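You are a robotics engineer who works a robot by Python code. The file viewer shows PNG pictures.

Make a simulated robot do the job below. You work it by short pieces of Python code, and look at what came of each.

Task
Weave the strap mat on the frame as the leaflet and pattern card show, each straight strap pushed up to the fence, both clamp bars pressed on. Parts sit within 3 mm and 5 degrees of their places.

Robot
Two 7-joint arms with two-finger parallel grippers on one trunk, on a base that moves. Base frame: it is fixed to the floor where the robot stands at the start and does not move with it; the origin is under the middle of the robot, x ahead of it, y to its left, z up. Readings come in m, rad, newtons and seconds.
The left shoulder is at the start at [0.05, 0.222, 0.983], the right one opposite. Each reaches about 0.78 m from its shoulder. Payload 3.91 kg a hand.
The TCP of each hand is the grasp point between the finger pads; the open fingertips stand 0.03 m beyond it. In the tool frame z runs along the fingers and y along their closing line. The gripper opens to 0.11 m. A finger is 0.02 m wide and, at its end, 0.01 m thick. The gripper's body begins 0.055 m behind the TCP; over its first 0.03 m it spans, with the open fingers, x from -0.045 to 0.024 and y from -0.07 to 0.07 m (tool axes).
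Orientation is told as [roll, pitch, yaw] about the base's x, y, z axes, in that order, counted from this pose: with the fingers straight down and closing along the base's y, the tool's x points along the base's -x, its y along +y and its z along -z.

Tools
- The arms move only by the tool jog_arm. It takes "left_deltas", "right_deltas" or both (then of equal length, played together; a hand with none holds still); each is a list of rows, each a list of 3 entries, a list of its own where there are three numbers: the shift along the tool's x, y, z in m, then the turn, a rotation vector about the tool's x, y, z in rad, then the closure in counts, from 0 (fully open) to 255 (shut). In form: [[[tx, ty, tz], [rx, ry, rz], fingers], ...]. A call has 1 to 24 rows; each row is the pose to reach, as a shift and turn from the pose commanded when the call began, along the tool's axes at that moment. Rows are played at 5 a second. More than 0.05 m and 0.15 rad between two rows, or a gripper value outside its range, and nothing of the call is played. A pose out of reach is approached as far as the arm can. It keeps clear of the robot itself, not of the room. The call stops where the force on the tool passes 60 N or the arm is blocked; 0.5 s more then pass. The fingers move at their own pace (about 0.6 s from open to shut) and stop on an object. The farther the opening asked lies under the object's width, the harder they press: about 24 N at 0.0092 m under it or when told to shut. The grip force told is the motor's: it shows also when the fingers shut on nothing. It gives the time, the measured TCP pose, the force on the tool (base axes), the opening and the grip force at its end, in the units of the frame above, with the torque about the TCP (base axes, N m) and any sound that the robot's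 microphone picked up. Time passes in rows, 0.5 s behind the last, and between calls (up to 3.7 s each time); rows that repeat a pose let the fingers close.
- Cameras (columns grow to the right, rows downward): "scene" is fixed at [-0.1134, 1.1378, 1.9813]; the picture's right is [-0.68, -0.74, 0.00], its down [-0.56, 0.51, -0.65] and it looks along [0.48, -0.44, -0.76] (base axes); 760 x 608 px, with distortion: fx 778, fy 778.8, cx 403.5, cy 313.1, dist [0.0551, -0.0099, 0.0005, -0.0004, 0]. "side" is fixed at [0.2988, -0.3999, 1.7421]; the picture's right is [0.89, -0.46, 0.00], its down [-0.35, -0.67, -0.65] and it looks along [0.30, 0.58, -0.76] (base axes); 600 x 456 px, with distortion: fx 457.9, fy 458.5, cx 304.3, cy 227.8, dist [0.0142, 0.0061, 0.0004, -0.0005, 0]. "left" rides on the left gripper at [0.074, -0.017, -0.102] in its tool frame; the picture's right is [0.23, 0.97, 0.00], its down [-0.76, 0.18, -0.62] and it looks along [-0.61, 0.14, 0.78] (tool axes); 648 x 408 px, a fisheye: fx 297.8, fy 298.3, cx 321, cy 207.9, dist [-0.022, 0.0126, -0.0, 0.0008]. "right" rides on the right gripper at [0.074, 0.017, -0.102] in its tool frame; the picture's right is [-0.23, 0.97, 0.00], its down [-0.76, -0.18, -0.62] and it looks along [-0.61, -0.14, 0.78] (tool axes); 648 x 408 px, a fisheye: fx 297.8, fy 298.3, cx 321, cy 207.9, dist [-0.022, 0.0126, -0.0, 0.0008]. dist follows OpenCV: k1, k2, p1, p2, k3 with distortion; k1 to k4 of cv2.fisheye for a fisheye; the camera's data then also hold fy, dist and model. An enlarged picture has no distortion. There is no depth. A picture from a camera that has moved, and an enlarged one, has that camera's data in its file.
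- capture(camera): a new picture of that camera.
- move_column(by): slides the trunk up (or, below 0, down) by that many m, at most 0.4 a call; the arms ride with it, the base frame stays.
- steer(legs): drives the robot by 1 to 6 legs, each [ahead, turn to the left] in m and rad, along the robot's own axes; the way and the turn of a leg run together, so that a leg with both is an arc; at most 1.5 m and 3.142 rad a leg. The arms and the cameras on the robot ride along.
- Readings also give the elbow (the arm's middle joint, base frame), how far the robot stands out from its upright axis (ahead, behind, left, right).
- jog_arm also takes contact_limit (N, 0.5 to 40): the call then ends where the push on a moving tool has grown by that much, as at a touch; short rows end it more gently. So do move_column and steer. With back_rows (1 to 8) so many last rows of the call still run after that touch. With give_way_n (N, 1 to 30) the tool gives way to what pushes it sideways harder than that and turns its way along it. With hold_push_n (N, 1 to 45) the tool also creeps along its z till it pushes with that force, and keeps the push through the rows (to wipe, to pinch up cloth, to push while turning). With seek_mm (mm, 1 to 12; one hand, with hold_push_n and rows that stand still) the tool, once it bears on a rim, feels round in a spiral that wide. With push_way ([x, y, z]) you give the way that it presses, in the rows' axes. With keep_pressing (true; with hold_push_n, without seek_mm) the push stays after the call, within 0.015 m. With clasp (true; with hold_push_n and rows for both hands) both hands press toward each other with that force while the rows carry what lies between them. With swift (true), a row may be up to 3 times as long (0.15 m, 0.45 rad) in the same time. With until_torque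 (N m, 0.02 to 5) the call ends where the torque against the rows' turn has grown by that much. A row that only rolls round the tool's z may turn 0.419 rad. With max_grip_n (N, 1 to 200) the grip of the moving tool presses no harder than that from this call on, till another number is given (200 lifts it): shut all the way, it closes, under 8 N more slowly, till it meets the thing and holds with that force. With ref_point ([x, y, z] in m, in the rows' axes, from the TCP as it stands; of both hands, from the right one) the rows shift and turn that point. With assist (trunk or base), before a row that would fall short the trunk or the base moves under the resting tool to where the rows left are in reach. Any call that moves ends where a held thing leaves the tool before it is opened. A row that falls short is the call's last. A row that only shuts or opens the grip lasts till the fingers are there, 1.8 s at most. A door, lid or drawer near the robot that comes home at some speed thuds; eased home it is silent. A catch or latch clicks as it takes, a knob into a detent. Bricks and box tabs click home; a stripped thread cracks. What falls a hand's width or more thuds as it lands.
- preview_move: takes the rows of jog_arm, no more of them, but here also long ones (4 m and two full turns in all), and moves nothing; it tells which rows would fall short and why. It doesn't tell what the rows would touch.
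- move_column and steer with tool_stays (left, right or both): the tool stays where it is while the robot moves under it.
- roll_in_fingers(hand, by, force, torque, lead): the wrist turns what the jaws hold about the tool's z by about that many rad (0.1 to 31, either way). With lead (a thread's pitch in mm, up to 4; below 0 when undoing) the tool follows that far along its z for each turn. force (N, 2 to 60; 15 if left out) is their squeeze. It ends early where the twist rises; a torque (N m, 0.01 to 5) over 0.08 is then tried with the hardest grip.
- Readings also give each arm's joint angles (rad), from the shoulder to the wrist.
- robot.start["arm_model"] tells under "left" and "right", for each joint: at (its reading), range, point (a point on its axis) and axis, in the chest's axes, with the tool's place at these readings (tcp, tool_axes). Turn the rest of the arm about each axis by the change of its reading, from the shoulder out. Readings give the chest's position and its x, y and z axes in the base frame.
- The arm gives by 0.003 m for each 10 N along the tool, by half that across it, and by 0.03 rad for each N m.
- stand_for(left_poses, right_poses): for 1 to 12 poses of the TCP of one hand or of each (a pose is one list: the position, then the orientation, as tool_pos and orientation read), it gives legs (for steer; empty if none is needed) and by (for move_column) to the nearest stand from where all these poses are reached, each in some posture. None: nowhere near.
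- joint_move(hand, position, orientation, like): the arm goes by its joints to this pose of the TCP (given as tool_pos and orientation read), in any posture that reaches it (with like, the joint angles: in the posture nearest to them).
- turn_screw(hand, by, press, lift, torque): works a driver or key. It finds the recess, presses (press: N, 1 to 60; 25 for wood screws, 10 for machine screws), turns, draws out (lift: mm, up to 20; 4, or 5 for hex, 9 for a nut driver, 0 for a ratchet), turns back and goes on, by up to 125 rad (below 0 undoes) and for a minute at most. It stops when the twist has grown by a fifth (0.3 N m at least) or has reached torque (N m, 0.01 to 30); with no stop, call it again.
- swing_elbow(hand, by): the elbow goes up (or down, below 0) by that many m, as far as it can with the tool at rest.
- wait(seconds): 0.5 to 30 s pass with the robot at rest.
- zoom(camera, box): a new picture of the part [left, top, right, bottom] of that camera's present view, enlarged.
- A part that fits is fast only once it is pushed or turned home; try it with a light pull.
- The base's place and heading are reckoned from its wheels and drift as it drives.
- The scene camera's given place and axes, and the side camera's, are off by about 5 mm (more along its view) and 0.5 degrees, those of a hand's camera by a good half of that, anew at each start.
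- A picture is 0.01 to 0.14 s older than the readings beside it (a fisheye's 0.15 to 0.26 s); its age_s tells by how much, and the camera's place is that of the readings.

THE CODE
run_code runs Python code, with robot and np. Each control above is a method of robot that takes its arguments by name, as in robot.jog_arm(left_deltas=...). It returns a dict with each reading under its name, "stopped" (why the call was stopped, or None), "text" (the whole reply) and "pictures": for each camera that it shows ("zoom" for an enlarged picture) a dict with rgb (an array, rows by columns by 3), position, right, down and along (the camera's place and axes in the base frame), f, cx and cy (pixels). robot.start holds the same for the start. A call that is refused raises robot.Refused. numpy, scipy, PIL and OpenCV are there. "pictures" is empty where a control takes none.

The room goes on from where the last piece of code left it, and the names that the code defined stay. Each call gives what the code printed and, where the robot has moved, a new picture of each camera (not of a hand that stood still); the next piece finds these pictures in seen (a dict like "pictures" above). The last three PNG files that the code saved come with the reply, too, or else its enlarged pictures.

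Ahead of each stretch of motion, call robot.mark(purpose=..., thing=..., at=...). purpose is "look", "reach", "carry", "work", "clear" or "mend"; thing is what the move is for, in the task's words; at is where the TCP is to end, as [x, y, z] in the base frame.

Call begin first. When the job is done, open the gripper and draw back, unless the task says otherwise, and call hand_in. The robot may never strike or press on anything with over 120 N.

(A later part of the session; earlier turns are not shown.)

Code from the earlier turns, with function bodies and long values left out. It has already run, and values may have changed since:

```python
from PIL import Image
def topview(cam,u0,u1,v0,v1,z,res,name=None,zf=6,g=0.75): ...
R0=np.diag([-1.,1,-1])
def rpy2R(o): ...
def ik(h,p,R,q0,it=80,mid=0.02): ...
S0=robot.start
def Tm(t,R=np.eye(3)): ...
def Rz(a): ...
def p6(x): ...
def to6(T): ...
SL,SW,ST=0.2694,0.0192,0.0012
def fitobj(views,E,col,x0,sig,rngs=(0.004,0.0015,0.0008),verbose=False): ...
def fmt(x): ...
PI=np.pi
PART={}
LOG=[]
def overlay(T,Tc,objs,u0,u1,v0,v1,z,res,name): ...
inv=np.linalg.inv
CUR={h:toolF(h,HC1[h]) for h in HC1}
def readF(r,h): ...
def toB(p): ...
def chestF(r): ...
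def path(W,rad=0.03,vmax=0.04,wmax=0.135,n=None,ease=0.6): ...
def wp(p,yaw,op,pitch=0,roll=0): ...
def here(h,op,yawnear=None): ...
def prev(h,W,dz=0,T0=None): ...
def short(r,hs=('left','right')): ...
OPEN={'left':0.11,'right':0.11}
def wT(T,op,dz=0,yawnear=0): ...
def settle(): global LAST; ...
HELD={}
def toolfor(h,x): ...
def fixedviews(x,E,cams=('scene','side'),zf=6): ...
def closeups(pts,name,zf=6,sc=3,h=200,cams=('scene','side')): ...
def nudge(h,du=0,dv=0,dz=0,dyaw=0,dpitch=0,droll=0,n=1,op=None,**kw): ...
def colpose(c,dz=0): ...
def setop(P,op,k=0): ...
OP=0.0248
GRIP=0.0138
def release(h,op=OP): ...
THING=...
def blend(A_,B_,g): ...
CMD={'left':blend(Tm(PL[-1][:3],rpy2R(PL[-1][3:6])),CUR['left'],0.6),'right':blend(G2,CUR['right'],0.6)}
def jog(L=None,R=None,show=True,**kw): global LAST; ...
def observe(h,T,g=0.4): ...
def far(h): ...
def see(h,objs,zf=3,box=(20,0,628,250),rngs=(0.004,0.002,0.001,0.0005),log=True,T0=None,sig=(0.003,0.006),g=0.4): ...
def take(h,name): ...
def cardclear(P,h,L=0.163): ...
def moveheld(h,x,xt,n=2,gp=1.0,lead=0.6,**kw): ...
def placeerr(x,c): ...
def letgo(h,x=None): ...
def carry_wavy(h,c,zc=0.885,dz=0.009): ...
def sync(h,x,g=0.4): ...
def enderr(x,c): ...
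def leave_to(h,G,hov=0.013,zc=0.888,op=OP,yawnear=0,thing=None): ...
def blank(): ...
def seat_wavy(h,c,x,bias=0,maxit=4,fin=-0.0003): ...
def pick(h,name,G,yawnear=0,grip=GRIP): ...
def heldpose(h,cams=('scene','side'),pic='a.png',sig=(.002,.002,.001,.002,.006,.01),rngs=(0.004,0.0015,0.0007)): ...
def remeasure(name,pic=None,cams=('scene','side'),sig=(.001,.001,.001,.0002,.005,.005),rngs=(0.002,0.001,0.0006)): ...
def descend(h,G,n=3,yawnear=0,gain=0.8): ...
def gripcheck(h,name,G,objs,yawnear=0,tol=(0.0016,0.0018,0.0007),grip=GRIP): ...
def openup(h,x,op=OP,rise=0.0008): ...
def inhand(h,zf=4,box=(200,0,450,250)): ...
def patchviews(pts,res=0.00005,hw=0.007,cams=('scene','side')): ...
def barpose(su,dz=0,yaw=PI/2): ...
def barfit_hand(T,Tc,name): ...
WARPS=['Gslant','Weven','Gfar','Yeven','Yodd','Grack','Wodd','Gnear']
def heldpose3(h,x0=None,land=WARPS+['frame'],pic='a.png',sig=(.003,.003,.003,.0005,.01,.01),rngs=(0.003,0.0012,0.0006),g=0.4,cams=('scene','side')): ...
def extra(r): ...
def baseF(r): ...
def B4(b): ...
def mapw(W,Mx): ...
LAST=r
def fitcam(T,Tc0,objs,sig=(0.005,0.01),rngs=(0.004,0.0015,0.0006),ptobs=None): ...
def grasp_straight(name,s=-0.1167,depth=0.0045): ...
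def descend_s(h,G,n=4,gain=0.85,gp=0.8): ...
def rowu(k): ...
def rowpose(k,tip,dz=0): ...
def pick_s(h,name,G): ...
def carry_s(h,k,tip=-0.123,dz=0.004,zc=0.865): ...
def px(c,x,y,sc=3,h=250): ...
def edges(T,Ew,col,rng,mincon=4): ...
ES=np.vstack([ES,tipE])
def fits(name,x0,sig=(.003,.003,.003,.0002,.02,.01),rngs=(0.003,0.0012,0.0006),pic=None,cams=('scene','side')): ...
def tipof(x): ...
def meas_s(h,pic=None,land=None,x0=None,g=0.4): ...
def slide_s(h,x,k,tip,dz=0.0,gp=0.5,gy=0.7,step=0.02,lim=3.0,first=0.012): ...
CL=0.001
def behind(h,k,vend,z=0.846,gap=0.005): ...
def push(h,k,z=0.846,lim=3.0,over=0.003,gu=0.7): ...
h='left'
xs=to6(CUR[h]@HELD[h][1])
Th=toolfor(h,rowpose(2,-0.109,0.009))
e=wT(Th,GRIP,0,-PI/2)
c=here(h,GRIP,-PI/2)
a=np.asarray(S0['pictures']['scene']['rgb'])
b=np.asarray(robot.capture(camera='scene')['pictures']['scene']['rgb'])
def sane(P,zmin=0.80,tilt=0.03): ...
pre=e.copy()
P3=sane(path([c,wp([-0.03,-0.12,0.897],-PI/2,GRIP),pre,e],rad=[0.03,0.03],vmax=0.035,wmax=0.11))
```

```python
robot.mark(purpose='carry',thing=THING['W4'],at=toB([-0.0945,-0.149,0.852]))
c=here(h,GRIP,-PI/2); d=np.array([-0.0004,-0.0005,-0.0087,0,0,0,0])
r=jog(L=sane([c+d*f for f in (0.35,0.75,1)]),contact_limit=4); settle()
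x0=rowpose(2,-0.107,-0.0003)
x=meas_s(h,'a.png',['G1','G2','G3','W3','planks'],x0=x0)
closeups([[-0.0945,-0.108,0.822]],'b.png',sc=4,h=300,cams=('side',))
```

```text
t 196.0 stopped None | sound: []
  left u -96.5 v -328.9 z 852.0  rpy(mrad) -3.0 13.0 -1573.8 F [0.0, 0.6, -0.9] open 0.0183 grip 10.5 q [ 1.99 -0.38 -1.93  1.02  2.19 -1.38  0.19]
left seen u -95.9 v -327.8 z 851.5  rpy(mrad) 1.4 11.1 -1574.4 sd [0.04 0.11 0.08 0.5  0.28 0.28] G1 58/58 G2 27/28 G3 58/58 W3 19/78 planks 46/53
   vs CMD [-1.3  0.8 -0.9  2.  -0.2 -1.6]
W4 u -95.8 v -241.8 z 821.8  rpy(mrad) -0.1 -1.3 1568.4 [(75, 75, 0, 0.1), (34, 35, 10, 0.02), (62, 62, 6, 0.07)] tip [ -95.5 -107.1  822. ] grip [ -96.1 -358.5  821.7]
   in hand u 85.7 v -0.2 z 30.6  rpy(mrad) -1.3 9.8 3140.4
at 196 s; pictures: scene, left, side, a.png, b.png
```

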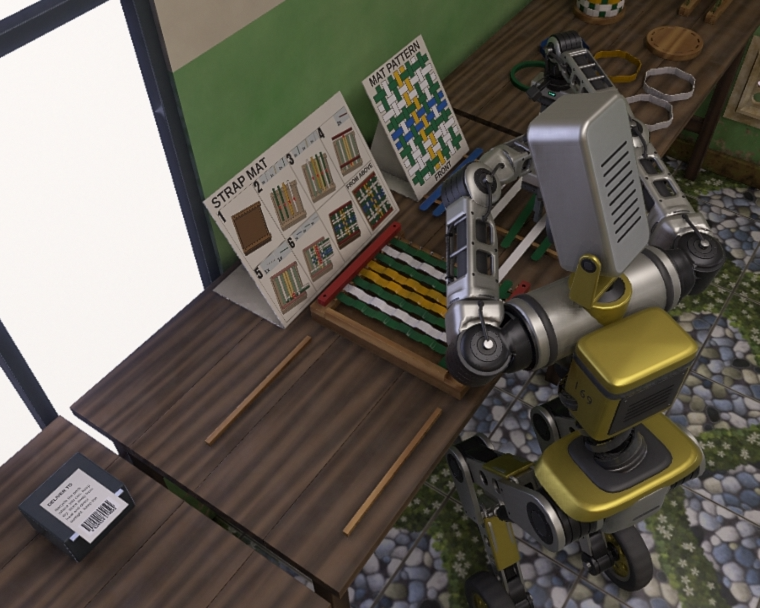

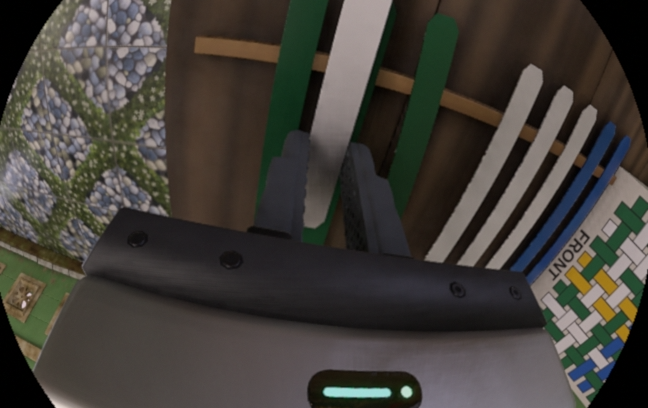

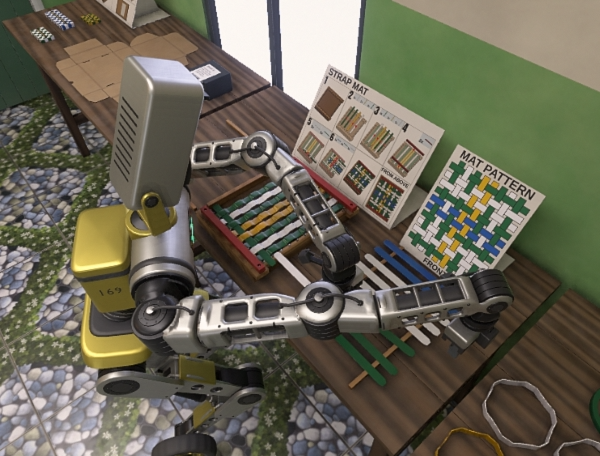

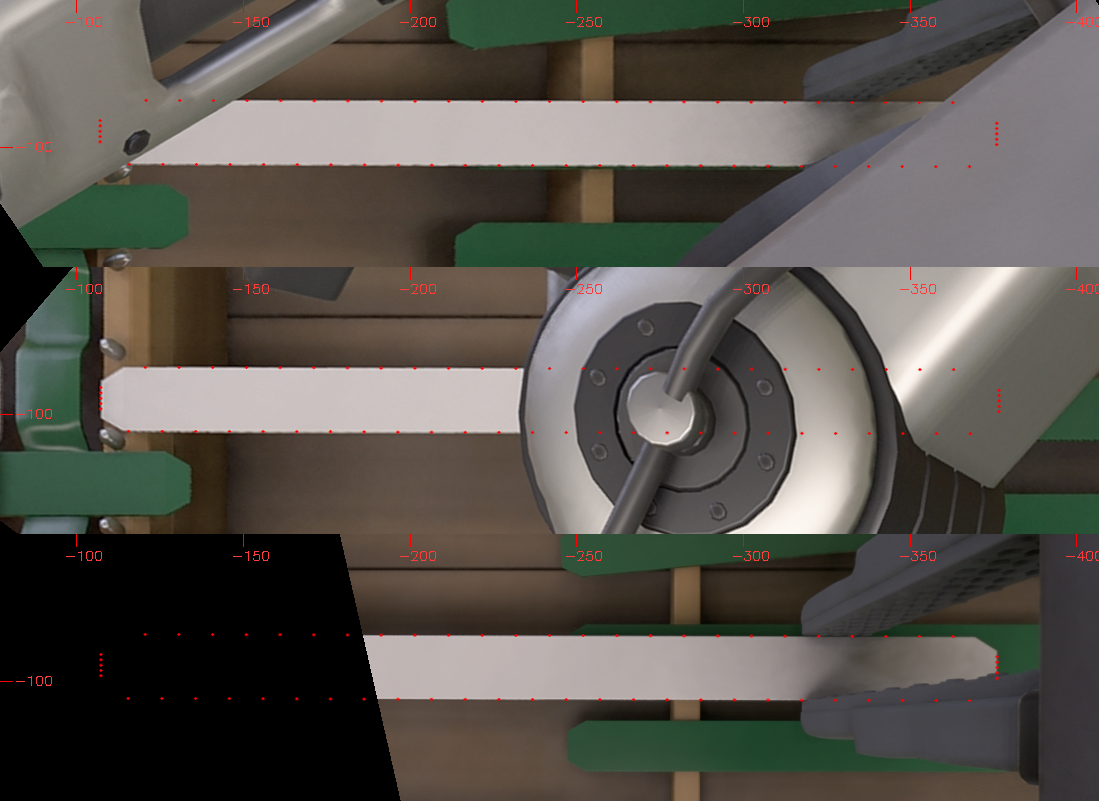

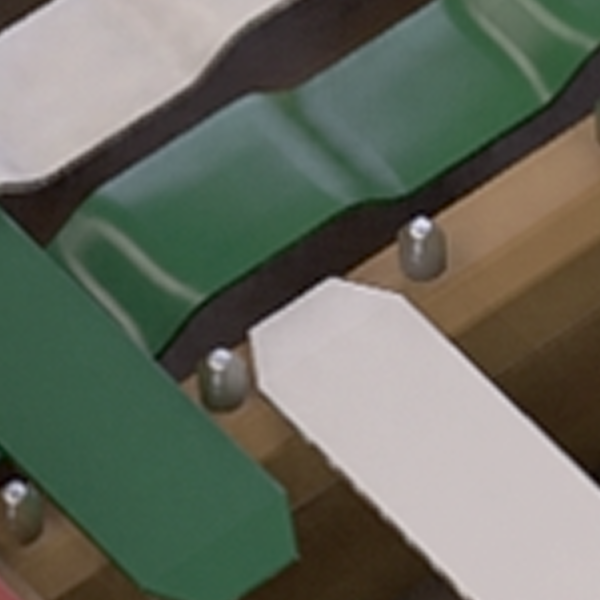

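```python
def slide2(h,d,tipnow,tip,step=0.02,lim=3.0,first=0.01,dyaw=0):
    c=here(h,OPEN[h],-PI/2); L=tip-tipnow; n=max(1,int(np.ceil((L-first)/step)))
    rows=[c+[d[0],s,d[1],0,0,dyaw,0] for s in np.r_[first,first+(L-first)*np.arange(1,n+1)/n]]
    return jog(**{h[0].upper():sane(rows)},contact_limit=lim)
r=slide2(h,(0.0006,0.0005),-0.1071,-0.002); settle()
x=meas_s(h,'a.png',['G1','G2','G3','planks','frame','Gnear'])
_=topview('side',-0.14,-0.05,-0.16,0.15,0.822,0.0003,'b.png'); short(LAST,[h])
```

```text
t 201.1 stopped None | sound: []
  left u -95.3 v -222.9 z 850.2  rpy(mrad) -3.0 11.0 -1573.8 F [0.4, 0.8, 0.4] open 0.0183 grip 11.0 q [ 2.13 -0.04 -1.94  1.64  2.15 -1.21  0.38]
left seen u -94.6 v -224.6 z 850.1  rpy(mrad) 3.5 24.8 -1575.1 sd [0.05 0.12 0.06 0.7  0.19 0.19] G1 10/13 G2 3/11 G3 10/21 planks 32/57 frame 14/18 Gnear 51/51
   vs CMD [ 0.  -1.3 -2.3 14.9 -2.3 -1.6]
W4 u -94.3 v -135.6 z 821.8  rpy(mrad) -0.1 2.0 1563.5 [(55, 56, 0, 0.11), (33, 33, 10, 0.03), (58, 58, 7, 0.1)] tip [-93.3  -0.9 821.5] grip [ -95.1 -252.3  822. ]
   in hand u 88.2 v -0.2 z 30.5  rpy(mrad) -3.4 26.8 -3138.6
t 201.6 stopped None | sound: []
  left u -95.2 v -223.0 z 850.6  rpy(mrad) -3.0 11.0 -1573.8 F [-0.1, -0.1, -0.2] open 0.0183 grip 9.9 q [ 2.13 -0.04 -1.94  1.64  2.15 -1.21  0.38]
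at 202 s; pictures: scene, left, side, a.png, b.png
```

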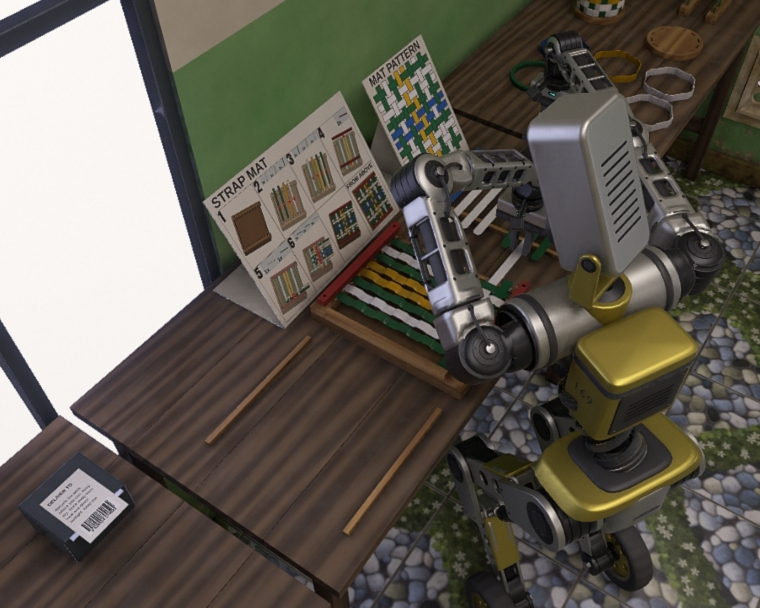

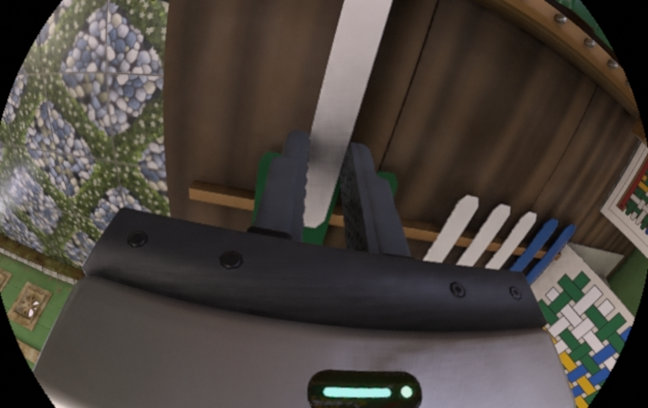

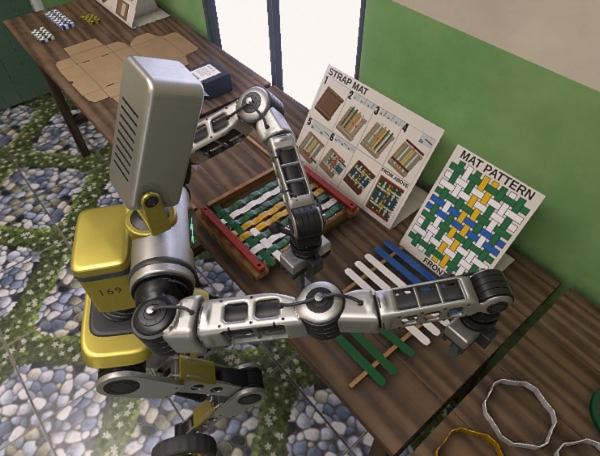

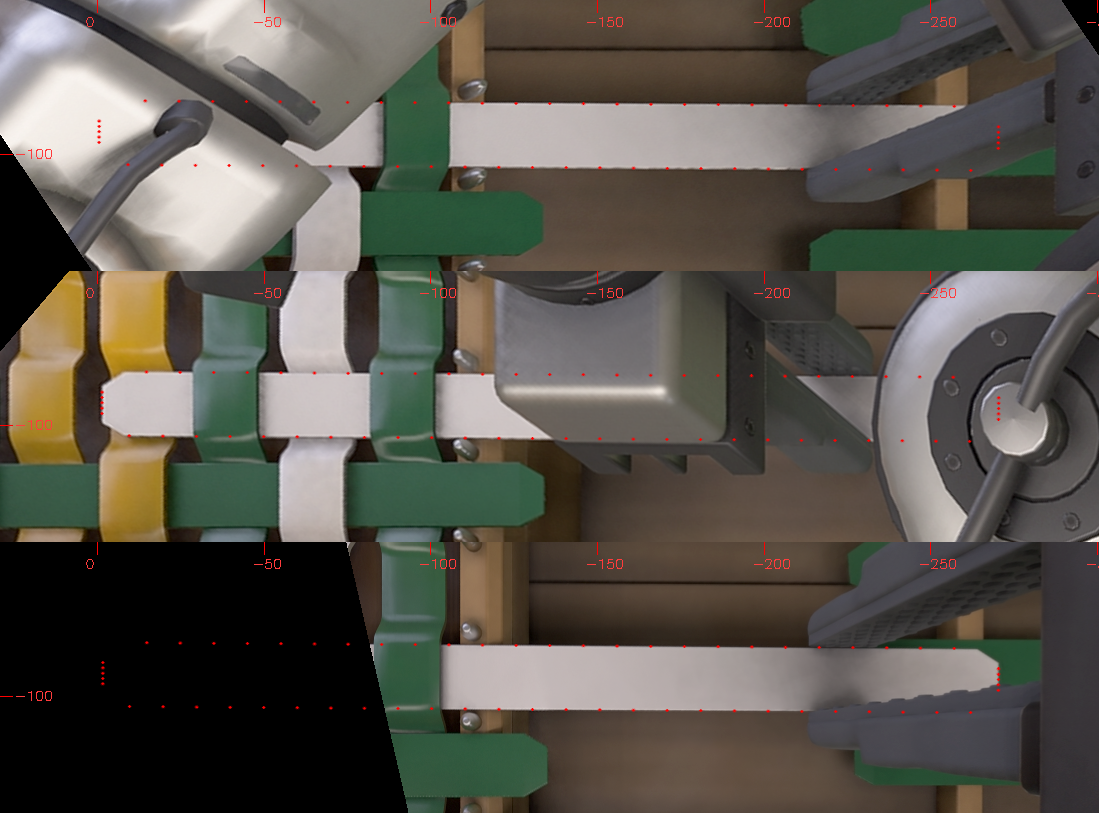

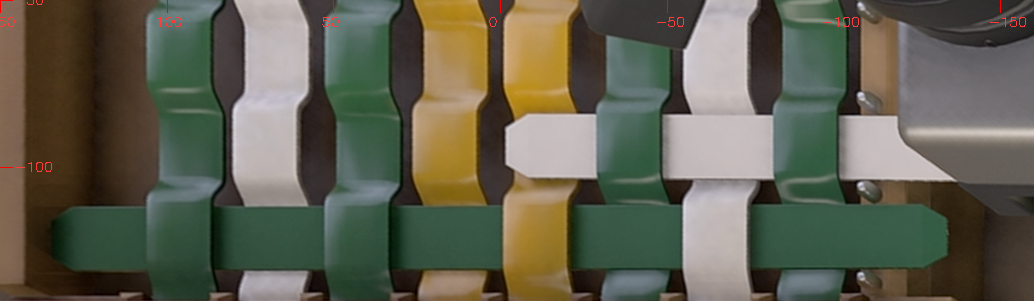

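```python
LOG.pop(); CUR[h]=Tm([-0.0948,-0.2216,0.851],rpy2R([0,0.012,-1.574])); CMD[h]=CUR[h].copy(); HELD[h]=('W4',inv(CUR[h])@p6(x))
r=slide2(h,(0.0002,0.0002),-0.001,0.0715,dyaw=0.002); settle()
x=meas_s(h,'a.png')
_=topview('side',-0.14,-0.05,-0.21,0.15,0.822,0.0003,'b.png'); short(LAST,[h])
T,Tc=see(h,WARPS+['G4','frame','barR','planks'],g=0.6)
overlay(T,Tc,[dict(x=x,E=ES)],-0.15,-0.05,-0.21,0.0,0.822,0.0002,'c.png');
```

```text
t 204.9 stopped None | sound: []
  left u -96.8 v -150.7 z 851.7  rpy(mrad) -1.0 11.0 -1573.8 F [-0.1, -1.1, -0.5] open 0.0183 grip 10.3 q [ 2.21  0.15 -1.96  1.96  2.11 -1.14  0.47]
W4 u -93.7 v -62.7 z 818.9  rpy(mrad) -0.0 -10.8 1568.2 [(35, 35, 0, 0.03), (50, 50, 10, 0.04)] tip [-93.4  72.  820.4] grip [ -94.  -179.4  817.7]
t 205.4 stopped None | sound: []
  left u -97.0 v -150.9 z 851.7  rpy(mrad) -3.0 11.0 -1573.8 F [0.1, 0.2, 1.3] open 0.0183 grip 10.5 q [ 2.21  0.15 -1.96  1.96  2.11 -1.14  0.47]
left seen u -95.2 v -151.6 z 849.9  rpy(mrad) 5.7 18.1 -1571.8 sd [0.06 0.06 0.05 0.39 0.28 0.22] Gslant 0/0 Weven 0/0 Gfar 0/0 Yeven 0/4 Yodd 13/36 Grack 7/38 Wodd 75/75 Gnear 66/78 G4 12/20 frame 0/20 barR 44/44 planks 24/29
   vs CMD [-0.6 -2.5 -1.3  6.1 -5.7  0.2]
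at 205 s; pictures: scene, left, side, a.png, b.png, c.png
```

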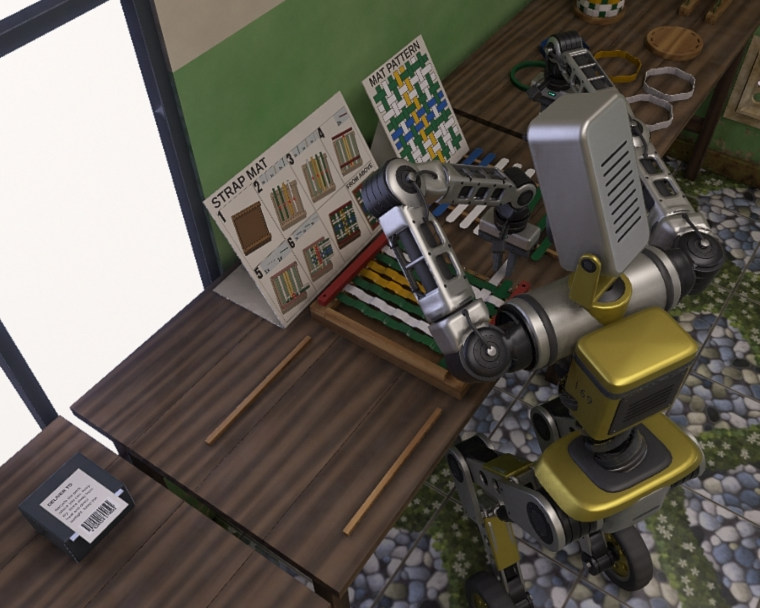

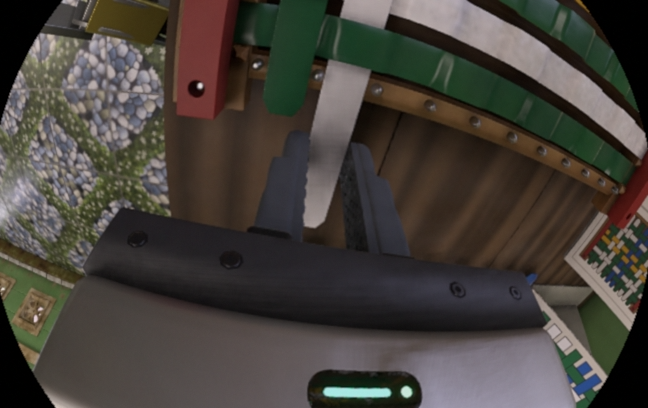

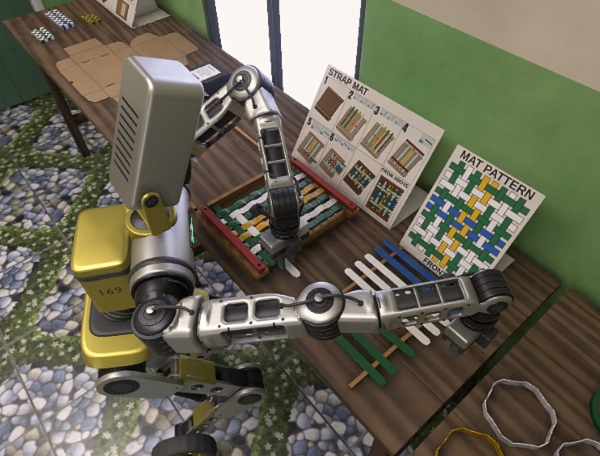

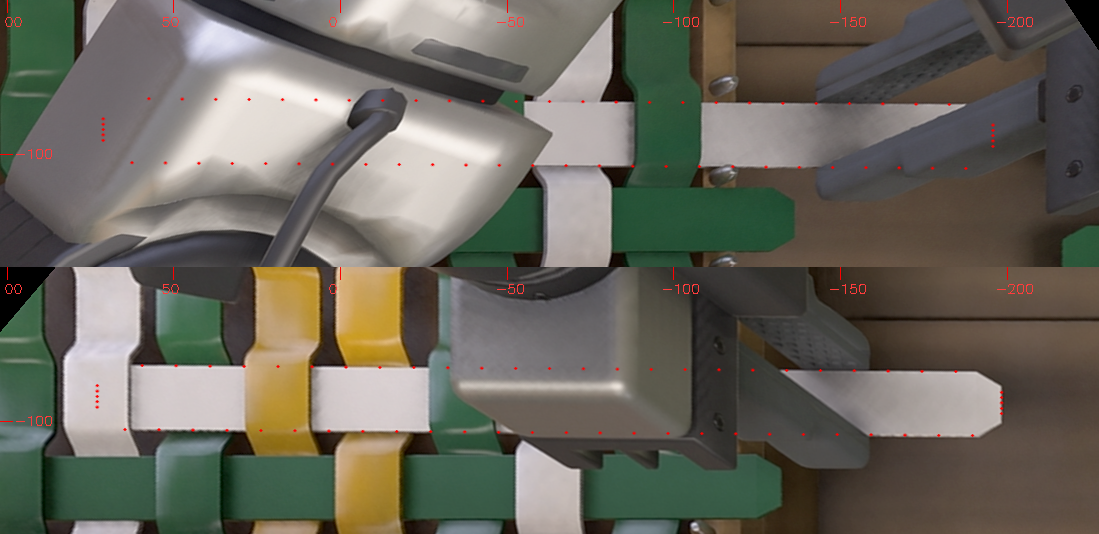

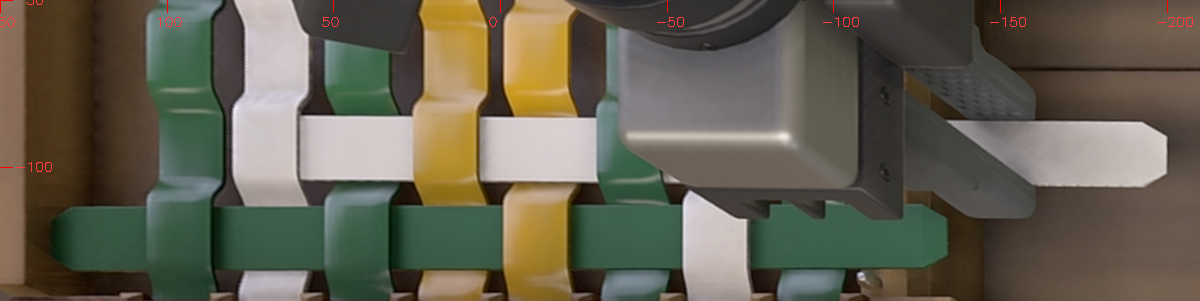

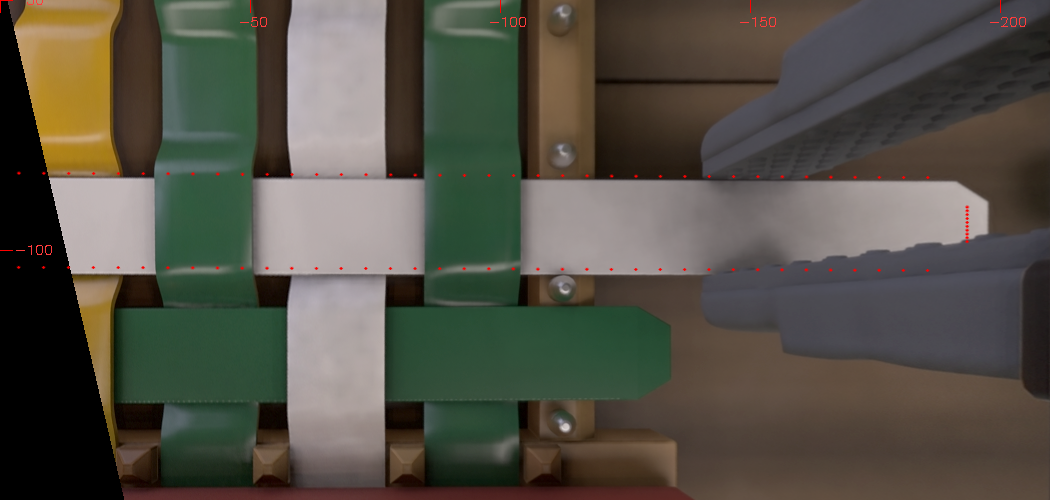

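```python
LOG.pop(); CUR[h]=Tm([-0.0958,-0.1506,0.8508],rpy2R([0.002,0.013,-1.573])); CMD[h]=CUR[h].copy()
def behind(h,k,vend,z=0.846,gap=0.005):
    name=HELD[h][0]; robot.mark(purpose='reach',thing=THING[name],at=toB([rowu(k),vend-0.01-gap,z]))
    c=here(h,OP,-PI/2); e=c.copy(); e[1]=vend-0.01-gap; e[2]=z; n=max(2,int(np.ceil((c[1]-e[1])/0.022)))
    r=jog(**{h[0].upper():sane([c+(e-c)*i/n for i in range(n+1)])},show=False); HELD.pop(h); PART[name]['x']=rowpose(k,vend+SL,-0.0005); return r
def push(h,k,z=0.846,lim=3.0,over=0.003,gu=0.7):
    c=here(h,CL,-PI/2); e=c.copy(); e[0]+=gu*(rowu(k)-c[0]); e[1]=0.1355-SL-0.0096+over; e[2]=z
    robot.mark(purpose='work',thing='straight strap up to the fence',at=toB(e[:3]))
    a=c.copy(); a[0]=e[0]; a[1]=c[1]+0.004; n=max(2,int(np.ceil((e[1]-0.009-a[1])/0.015)))
    vs=np.r_[np.linspace(a[1],e[1]-0.009,n+1)[1:],e[1]-0.009+0.0015*np.arange(1,7)]
    rows=[c,a]+[np.r_[e[0],v,e[2:]] for v in vs]
    r=jog(**{h[0].upper():sane(rows)},contact_limit=lim); return r
r=behind(h,2,-0.199); short(r,[h])
r=push(h,2)
_=topview('side',-0.16,-0.05,-0.19,0.16,0.8215,0.0003,'b.png'); _=topview('scene',-0.16,-0.05,-0.19,0.16,0.8215,0.0003,'c.png')
```

```text
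t 206.7 stopped None | sound: []
  left u -94.4 v -212.7 z 845.4  rpy(mrad) 0.0 16.0 -1574.8 F [0.0, -0.3, 0.2] open 0.0243 grip 0.0 q [ 2.13 -0.02 -1.95  1.69  2.14 -1.19  0.4 ]
!! stopped in row 13 (left hand): the force on the tool changed by as much as was asked; the commanded pose now lies on the row's line, as far along as the tool got ["left joints allow a turn about the tool's z of: [3.665, -2.967]", 'stops so far: 1', "stopped in row 13 (left hand): the force on the tool changed by as much as was asked; the commanded pose now lies on the row's line, as far along as the tool got"]
t 211.4 stopped stopped in row 13 (left hand): the force on the tool changed by as much as was asked; the commanded pose now lies on the row's line, as far along as the tool got | sound: []
  left u -92.9 v -144.1 z 849.7  rpy(mrad) -2.0 12.0 -1575.8 F [0.3, -1.6, 0.6] open 0.0 grip 17.4 q [ 2.21  0.17 -1.97  1.98  2.11 -1.13  0.47]
at 211 s; pictures: scene, left, side, b.png, c.png
```

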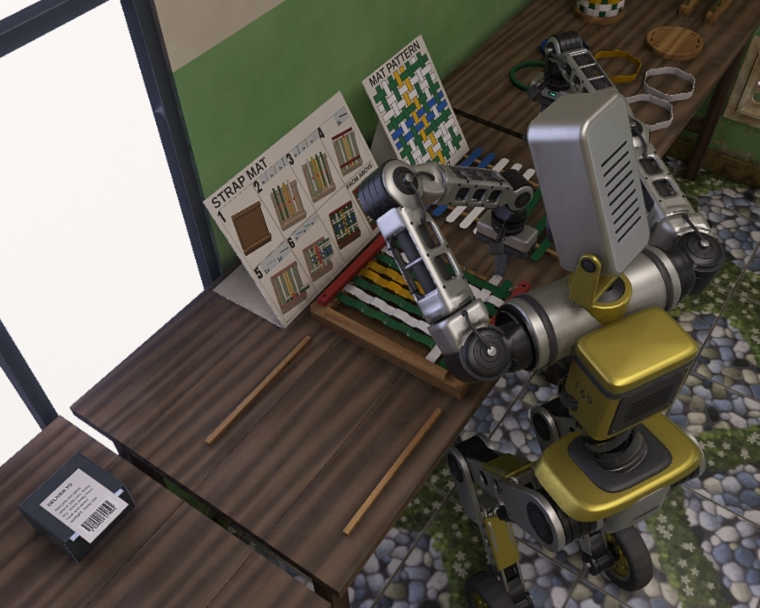

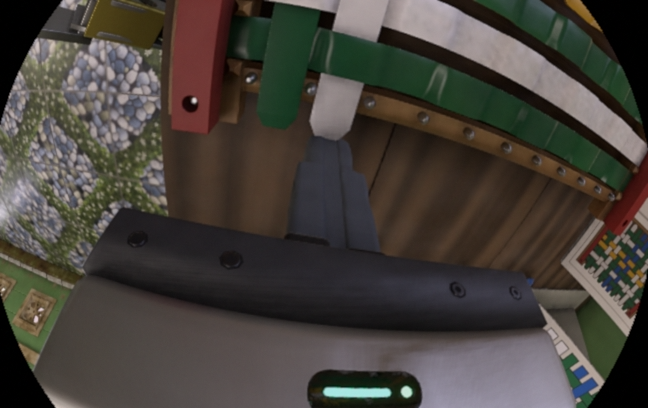

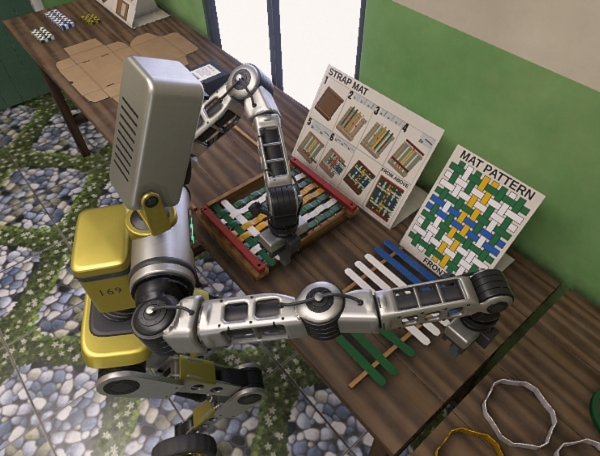

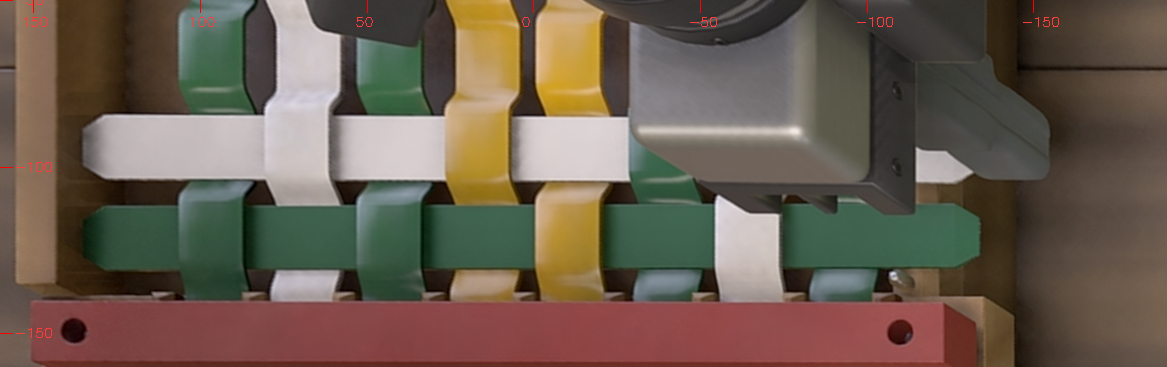

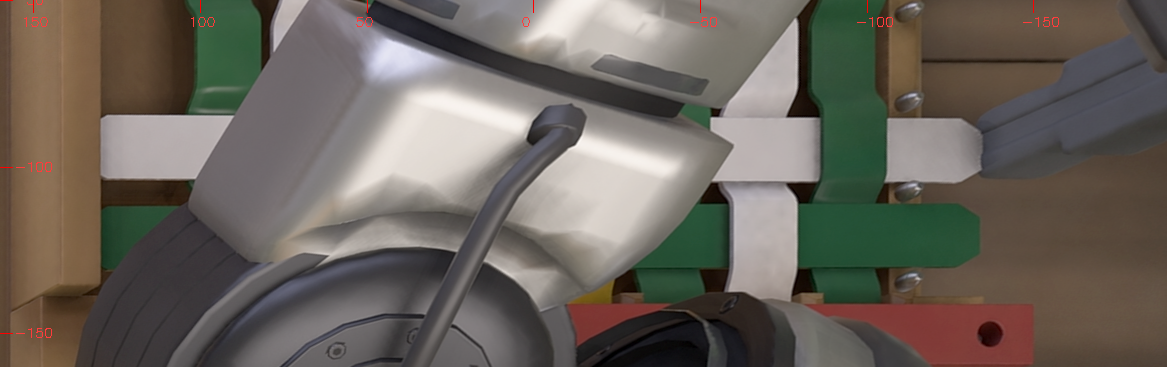

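```python
PART['W4']['x']=rowpose(2,0.1353,-0.001)
c=here(h,CL,-PI/2)
PL=path([c,c+[0,-0.022,0.012,0,0,0,0],wp([-0.06,-0.13,0.93],-PI/2,0.05),wp([0.06,0.10,0.95],-PI/2+0.3,0.05),wp([0.087,0.372,0.95],-PI/2+0.6,0.05)],rad=[0.012,0.04,0.1],vmax=0.045); PL[:3,6]=CL; PL[3:,6]=0.05
print(len(PL),prev(h,PL)); print(np.round(PL[:5,:3],3))
b=baseF(LAST); print(b)
def chest_after(dh):
    Rm=Tm([b[0],b[1],0])@Tm([0,0,0],Rz(dh))@Tm([-b[0],-b[1],0]); return Rm@chestF(LAST)
q0=np.array(LAST['right_joint angles'])
for dh in (0.45,0.50,0.55):
    Cc=chest_after(dh); print('dh',dh)
    for p in ([0.021,-0.574,0.889],[0.166,-0.495,0.816],[0.166,-0.495,0.865],[-0.121,-0.495,0.816],[-0.0675,-0.144,0.846],[0.1215,-0.375,0.85],[0.1215,-0.144,0.846]):
        Tc_=inv(Cc)@Tm(p,rpy2R([0,0,-PI/2])); o=ik('right',Tc_[:3,3],Tc_[:3,:3],np.array([1.6,0.6,-1.46,1.2,-1.5,1.7,-1.2])); print('  ',p,[np.round(a,3) for a in o] if isinstance(o,tuple) else np.round(o,2))
blank()
```

```text
16 left hand would fall short: row 12, 13, 14, 15, 16 (row 12: joint 1, 6 at its end (1 is at the shoulder); short by 0.024 m and 0.017 rad; another posture of the arm reaches the last pose; with assist the robot looks for a place from which the rows are in reach)
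[[-0.093 -0.159  0.859]
 [-0.081 -0.153  0.886]
 [-0.063 -0.131  0.919]
 [-0.042 -0.095  0.933]
 [-0.022 -0.056  0.936]]
[-0.3647  0.0155 -0.4928]
dh 0.45
   [0.021, -0.574, 0.889] [array([ 1.808,  1.33 , -1.545,  1.189, -1.614,  1.829, -1.763]), np.float64(0.0), array([[ 0.05 , -0.158,  0.   ],
       [ 0.05 , -0.222,  0.   ],
       [ 0.071, -0.309,  0.005],
       [ 0.138, -0.506,  0.022],
       [ 0.223, -0.539,  0.044],
       [ 0.411, -0.567,  0.094],
       [ 0.411, -0.567,  0.039]])]
   [0.166, -0.495, 0.816] [array([ 1.623,  0.812, -1.597,  0.684, -1.557,  1.606, -1.745]), np.float64(0.0), array([[ 0.05 , -0.158,  0.   ],
       [ 0.05 , -0.222,  0.   ],
       [ 0.111, -0.287,  0.003],
       [ 0.269, -0.424,  0.011],
       [ 0.358, -0.456,  0.014],
       [ 0.552, -0.481,  0.021],
       [ 0.552, -0.481, -0.034]])]
   [0.166, -0.495, 0.865] [array([ 1.73 ,  0.782, -1.629,  0.631, -1.548,  1.694, -1.77 ]), np.float64(0.0), array([[ 0.05 , -0.158,  0.   ],
       [ 0.05 , -0.222,  0.   ],
       [ 0.112, -0.285,  0.01 ],
       [ 0.272, -0.418,  0.035],
       [ 0.36 , -0.452,  0.046],
       [ 0.552, -0.481,  0.07 ],
       [ 0.552, -0.481,  0.015]])]
   [-0.121, -0.495, 0.816] [array([ 1.329,  1.895, -1.318,  2.011, -1.492,  1.559, -1.492]), np.float64(0.0), array([[ 0.05 , -0.158,  0.   ],
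       [ 0.05 , -0.222,  0.   ],
       [ 0.022, -0.307,  0.007],
       [-0.023, -0.51 ,  0.023],
       [ 0.071, -0.519,  0.024],
       [ 0.265, -0.494,  0.021],
       [ 0.265, -0.494, -0.034]])]
   [-0.0675, -0.144, 0.846] [array([ 1.804,  0.824, -1.605,  2.322, -1.362,  1.563, -0.122]), np.float64(0.0), array([[ 0.05 , -0.158,  0.   ],
       [ 0.05 , -0.222,  0.   ],
       [ 0.109, -0.288,  0.014],
       [ 0.261, -0.427,  0.049],
       [ 0.288, -0.337,  0.053],
       [ 0.303, -0.141,  0.051],
       [ 0.303, -0.141, -0.004]])]
   [0.1215, -0.375, 0.85] [array([ 1.739,  0.978, -1.642,  1.383, -1.491,  1.656, -1.212]), np.float64(0.0), array([[ 0.05 , -0.158,  0.   ],
       [ 0.05 , -0.222,  0.   ],
       [ 0.099, -0.296,  0.008],
       [ 0.23 , -0.458,  0.029],
       [ 0.323, -0.44 ,  0.039],
       [ 0.502, -0.363,  0.055],
       [ 0.502, -0.363,  0.   ]])]
   [0.1215, -0.144, 0.846] [array([ 1.761,  0.54 , -1.679,  1.514, -1.407,  1.571, -0.652]), np.float64(0.0), array([[ 0.05 , -0.158,  0.   ],
       [ 0.05 , -0.222,  0.   ],
       [ 0.125, -0.268,  0.014],
       [ 0.311, -0.358,  0.048],
       [ 0.38 , -0.294,  0.051],
       [ 0.491, -0.133,  0.051],
       [ 0.491, -0.133, -0.004]])]
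dh 0.5
   [0.021, -0.574, 0.889] [array([ 1.773,  1.416, -1.48 ,  1.229, -1.641,  1.855, -1.762]), np.float64(0.0), array([[ 0.05 , -0.158,  0.   ],
       [ 0.05 , -0.222,  0.   ],
       [ 0.063, -0.31 ,  0.003],
       [ 0.114, -0.513,  0.015],
       [ 0.197, -0.55 ,  0.039],
       [ 0.382, -0.587,  0.094],
       [ 0.382, -0.587,  0.039]])]
   [0.166, -0.495, 0.816] [array([ 1.626,  0.925, -1.595,  0.784, -1.562,  1.609, -1.708]), np.float64(0.0), array([[ 0.05 , -0.158,  0.   ],
       [ 0.05 , -0.222,  0.   ],
       [ 0.104, -0.294,  0.003],
       [ 0.245, -0.448,  0.01 ],
       [ 0.333, -0.481,  0.014],
       [ 0.527, -0.508,  0.021],
       [ 0.527, -0.508, -0.034]])]
   [0.166, -0.495, 0.865] [array([ 1.743,  0.898, -1.632,  0.739, -1.553,  1.699, -1.728]), np.float64(0.0), array([[ 0.05 , -0.158,  0.   ],
       [ 0.05 , -0.222,  0.   ],
       [ 0.105, -0.292,  0.009],
       [ 0.248, -0.443,  0.033],
       [ 0.335, -0.477,  0.045],
       [ 0.527, -0.508,  0.07 ],
       [ 0.527, -0.508,  0.015]])]
   [-0.121, -0.495, 0.816] [array([ 1.304,  1.99 , -1.322,  2.03 , -1.473,  1.527, -1.515]), np.float64(0.0), array([[ 0.05 , -0.158,  0.   ],
       [ 0.05 , -0.222,  0.   ],
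       [ 0.015, -0.304,  0.01 ],
       [-0.049, -0.502,  0.032],
       [ 0.044, -0.517,  0.03 ],
       [ 0.24 , -0.507,  0.021],
       [ 0.24 , -0.507, -0.034]])]
   [-0.0675, -0.144, 0.846] [array([ 1.798,  0.891, -1.593,  2.366, -1.36 ,  1.577, -0.093]), np.float64(0.0), array([[ 0.05 , -0.158,  0.   ],
       [ 0.05 , -0.222,  0.   ],
       [ 0.105, -0.292,  0.013],
       [ 0.248, -0.441,  0.045],
       [ 0.276, -0.351,  0.05 ],
       [ 0.295, -0.156,  0.051],
       [ 0.295, -0.156, -0.004]])]
   [0.1215, -0.375, 0.85] [array([ 1.735,  1.069, -1.623,  1.439, -1.505,  1.671, -1.195]), np.float64(0.0), array([[ 0.05 , -0.158,  0.   ],
       [ 0.05 , -0.222,  0.   ],
       [ 0.092, -0.3  ,  0.007],
       [ 0.209, -0.473,  0.025],
       [ 0.301, -0.459,  0.036],
       [ 0.483, -0.388,  0.055],
       [ 0.483, -0.388,  0.   ]])]
   [0.1215, -0.144, 0.846] [array([ 1.763,  0.621, -1.676,  1.574, -1.415,  1.578, -0.62 ]), np.float64(0.0), array([[ 0.05 , -0.158,  0.   ],
       [ 0.05 , -0.222,  0.   ],
       [ 0.121, -0.274,  0.014],
       [ 0.299, -0.379,  0.046],
       [ 0.369, -0.316,  0.05 ],
       [ 0.484, -0.157,  0.051],
       [ 0.484, -0.157, -0.004]])]
dh 0.55
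   [0.021, -0.574, 0.889] [array([ 1.717,  1.5  , -1.399,  1.263, -1.66 ,  1.877, -1.767]), np.float64(0.0), array([[ 0.05 , -0.158,  0.   ],
       [ 0.05 , -0.222,  0.   ],
       [ 0.056, -0.311,  0.001],
       [ 0.09 , -0.518,  0.009],
       [ 0.171, -0.559,  0.035],
       [ 0.352, -0.605,  0.094],
       [ 0.352, -0.605,  0.039]])]
   [0.166, -0.495, 0.816] [array([ 1.626,  1.03 , -1.585,  0.866, -1.57 ,  1.614, -1.681]), np.float64(0.0), array([[ 0.05 , -0.158,  0.   ],
       [ 0.05 , -0.222,  0.   ],
       [ 0.096, -0.299,  0.002],
       [ 0.22 , -0.467,  0.009],
       [ 0.308, -0.502,  0.013],
       [ 0.501, -0.534,  0.021],
       [ 0.501, -0.534, -0.034]])]
   [0.166, -0.495, 0.865] [array([ 1.752,  1.005, -1.626,  0.826, -1.566,  1.709, -1.698]), np.float64(0.0), array([[ 0.05 , -0.158,  0.   ],
       [ 0.05 , -0.222,  0.   ],
       [ 0.097, -0.298,  0.009],
       [ 0.224, -0.463,  0.031],
       [ 0.31 , -0.499,  0.043],
       [ 0.501, -0.534,  0.07 ],
       [ 0.501, -0.534,  0.015]])]
   [-0.121, -0.495, 0.816] [array([ 1.297,  2.083, -1.341,  2.046, -1.457,  1.501, -1.543]), np.float64(0.0), array([[ 0.05 , -0.158,  0.   ],
       [ 0.05 , -0.222,  0.   ],
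       [ 0.008, -0.3  ,  0.012],
       [-0.073, -0.491,  0.039],
       [ 0.019, -0.513,  0.035],
       [ 0.214, -0.518,  0.021],
       [ 0.214, -0.518, -0.034]])]
   [-0.0675, -0.144, 0.846] [array([ 1.792,  0.959, -1.578,  2.409, -1.357,  1.593, -0.065]), np.float64(0.0), array([[ 0.05 , -0.158,  0.   ],
       [ 0.05 , -0.222,  0.   ],
       [ 0.1  , -0.295,  0.011],
       [ 0.233, -0.454,  0.041],
       [ 0.263, -0.365,  0.047],
       [ 0.286, -0.171,  0.051],
       [ 0.286, -0.171, -0.004]])]
   [0.1215, -0.375, 0.85] [array([ 1.725,  1.158, -1.599,  1.491, -1.518,  1.688, -1.182]), np.float64(0.0), array([[ 0.05 , -0.158,  0.   ],
       [ 0.05 , -0.222,  0.   ],
       [ 0.085, -0.304,  0.005],
       [ 0.186, -0.487,  0.021],
       [ 0.279, -0.476,  0.032],
       [ 0.463, -0.412,  0.055],
       [ 0.463, -0.412,  0.   ]])]
   [0.1215, -0.144, 0.846] [array([ 1.763,  0.702, -1.671,  1.633, -1.423,  1.586, -0.592]), np.float64(0.0), array([[ 0.05 , -0.158,  0.   ],
       [ 0.05 , -0.222,  0.   ],
       [ 0.117, -0.28 ,  0.013],
       [ 0.286, -0.399,  0.044],
       [ 0.357, -0.337,  0.048],
       [ 0.475, -0.181,  0.051],
       [ 0.475, -0.181, -0.004]])]
at 211 s; pictures: scene, side, a.png
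```

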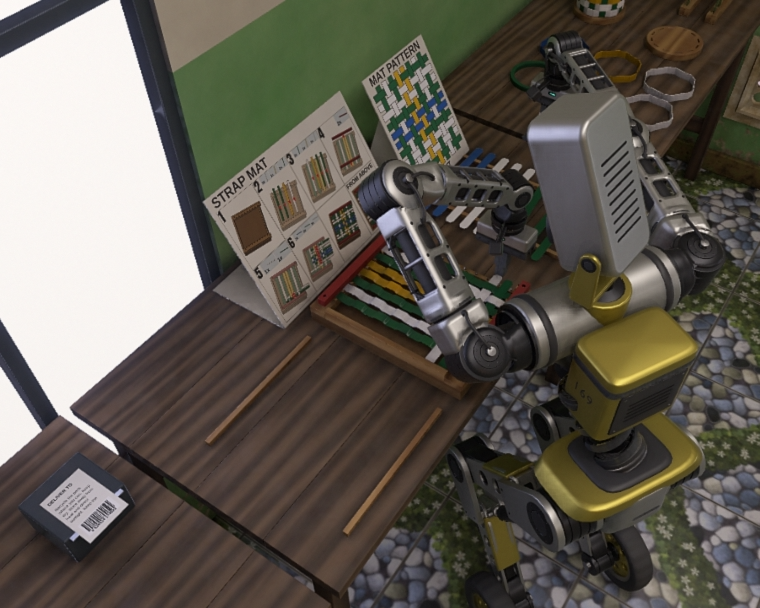

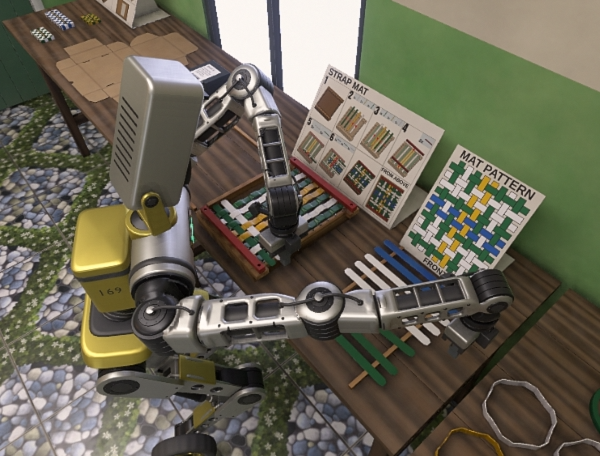

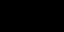

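```python
for zz,end,dy in ((0.905,[0.12,0.36],0.0),(0.895,[0.13,0.36],0.3),(0.89,[0.14,0.34],0.0)):
    PL=path([c,c+[0,-0.024,0.012,0,0,0,0],wp([-0.06,-0.14,zz],-PI/2,0.05),wp([0.09,0.06,zz],-PI/2+dy/2,0.05),wp(end+[zz],-PI/2+dy,0.05)],rad=[0.012,0.03,0.1],vmax=0.045); PL[:3,6]=CL; PL[3:,6]=0.05
    t=prev(h,PL); print(zz,len(PL),t)
    if t.startswith('every'): break
print(np.round(PL[:,:3],3)); blank()
```

```text
0.905 16 every row is in reach
[[-0.093 -0.16   0.858]
 [-0.078 -0.155  0.882]
 [-0.052 -0.128  0.903]
 [-0.025 -0.094  0.905]
 [ 0.001 -0.059  0.905]
 [ 0.027 -0.023  0.905]
 [ 0.052  0.013  0.905]
 [ 0.072  0.052  0.905]
 [ 0.087  0.093  0.905]
 [ 0.097  0.136  0.905]
 [ 0.102  0.179  0.905]
 [ 0.106  0.223  0.905]
 [ 0.111  0.267  0.905]
 [ 0.115  0.31   0.905]
 [ 0.118  0.342  0.905]
 [ 0.12   0.36   0.905]]
at 211 s; pictures: scene, side, a.png
```

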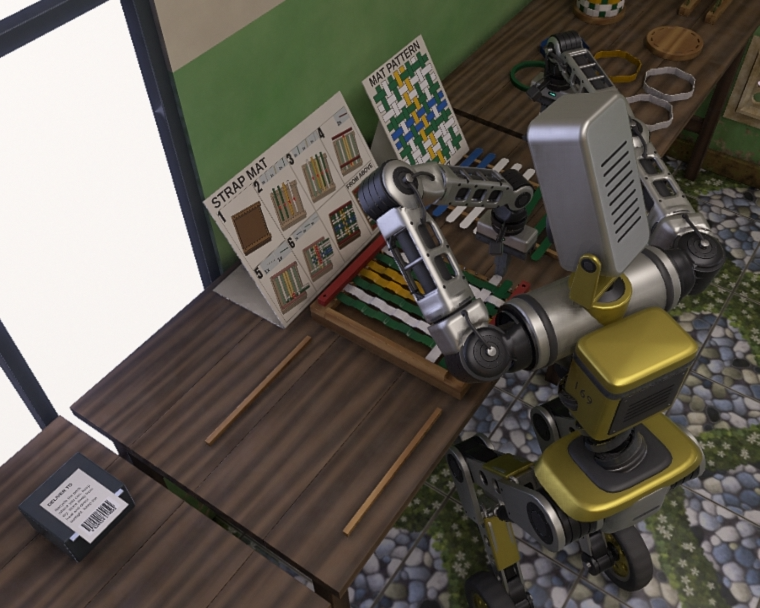

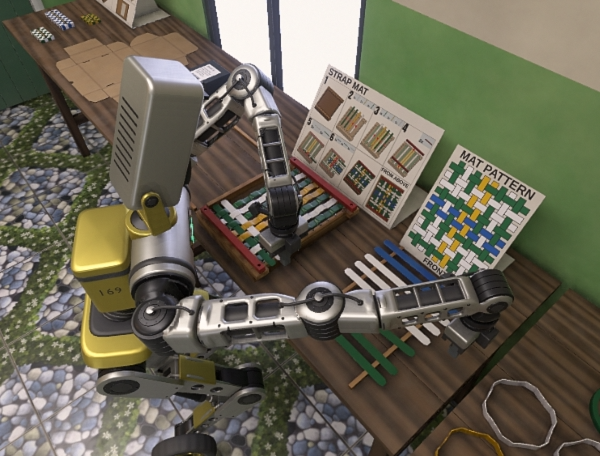

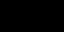

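```python
robot.mark(purpose='clear',thing=THING['W4'],at=toB(PL[-1,:3]))
r=jog(L=sane(PL)); assert not r['stopped'] and 'short' not in r['text']
robot.mark(purpose='reach',thing=THING['W3'],at=toB([0.0228,-0.495,0.816]))
LAST=robot.steer(legs=[[0,0.47]],tool_stays='right'); short(LAST); print(extra(LAST),baseF(LAST))
```

```text
t 215.3 stopped None | sound: []
  left u 117.3 v 361.9 z 901.4  rpy(mrad) -4.0 -5.0 -1567.8 F [-0.5, -0.5, 0.0] open 0.0497 grip 0.1 q [ 1.93  1.82 -1.48  1.81  1.6  -2.02 -1.08]
t 220.1 stopped None | sound: []
  left u -92.1 v 539.6 z 901.6  rpy(mrad) -5.0 -4.0 -1096.8 F [0.5, -0.8, 0.2] open 0.0497 grip 0.0 q [ 1.86  1.83 -1.43  1.81  1.61 -2.   -1.08]
  right u 20.0 v -576.3 z 889.5  rpy(mrad) 3.0 3.0 -1573.8 F [-0.1, 0.4, -0.4] open 0.025 grip 0.1 q [ 1.75  1.35 -1.46  1.19 -1.64  1.84 -1.77]
['stops so far: 1'] [-0.3636  0.0106 -0.0308]
at 220 s; pictures: scene, left, side
```

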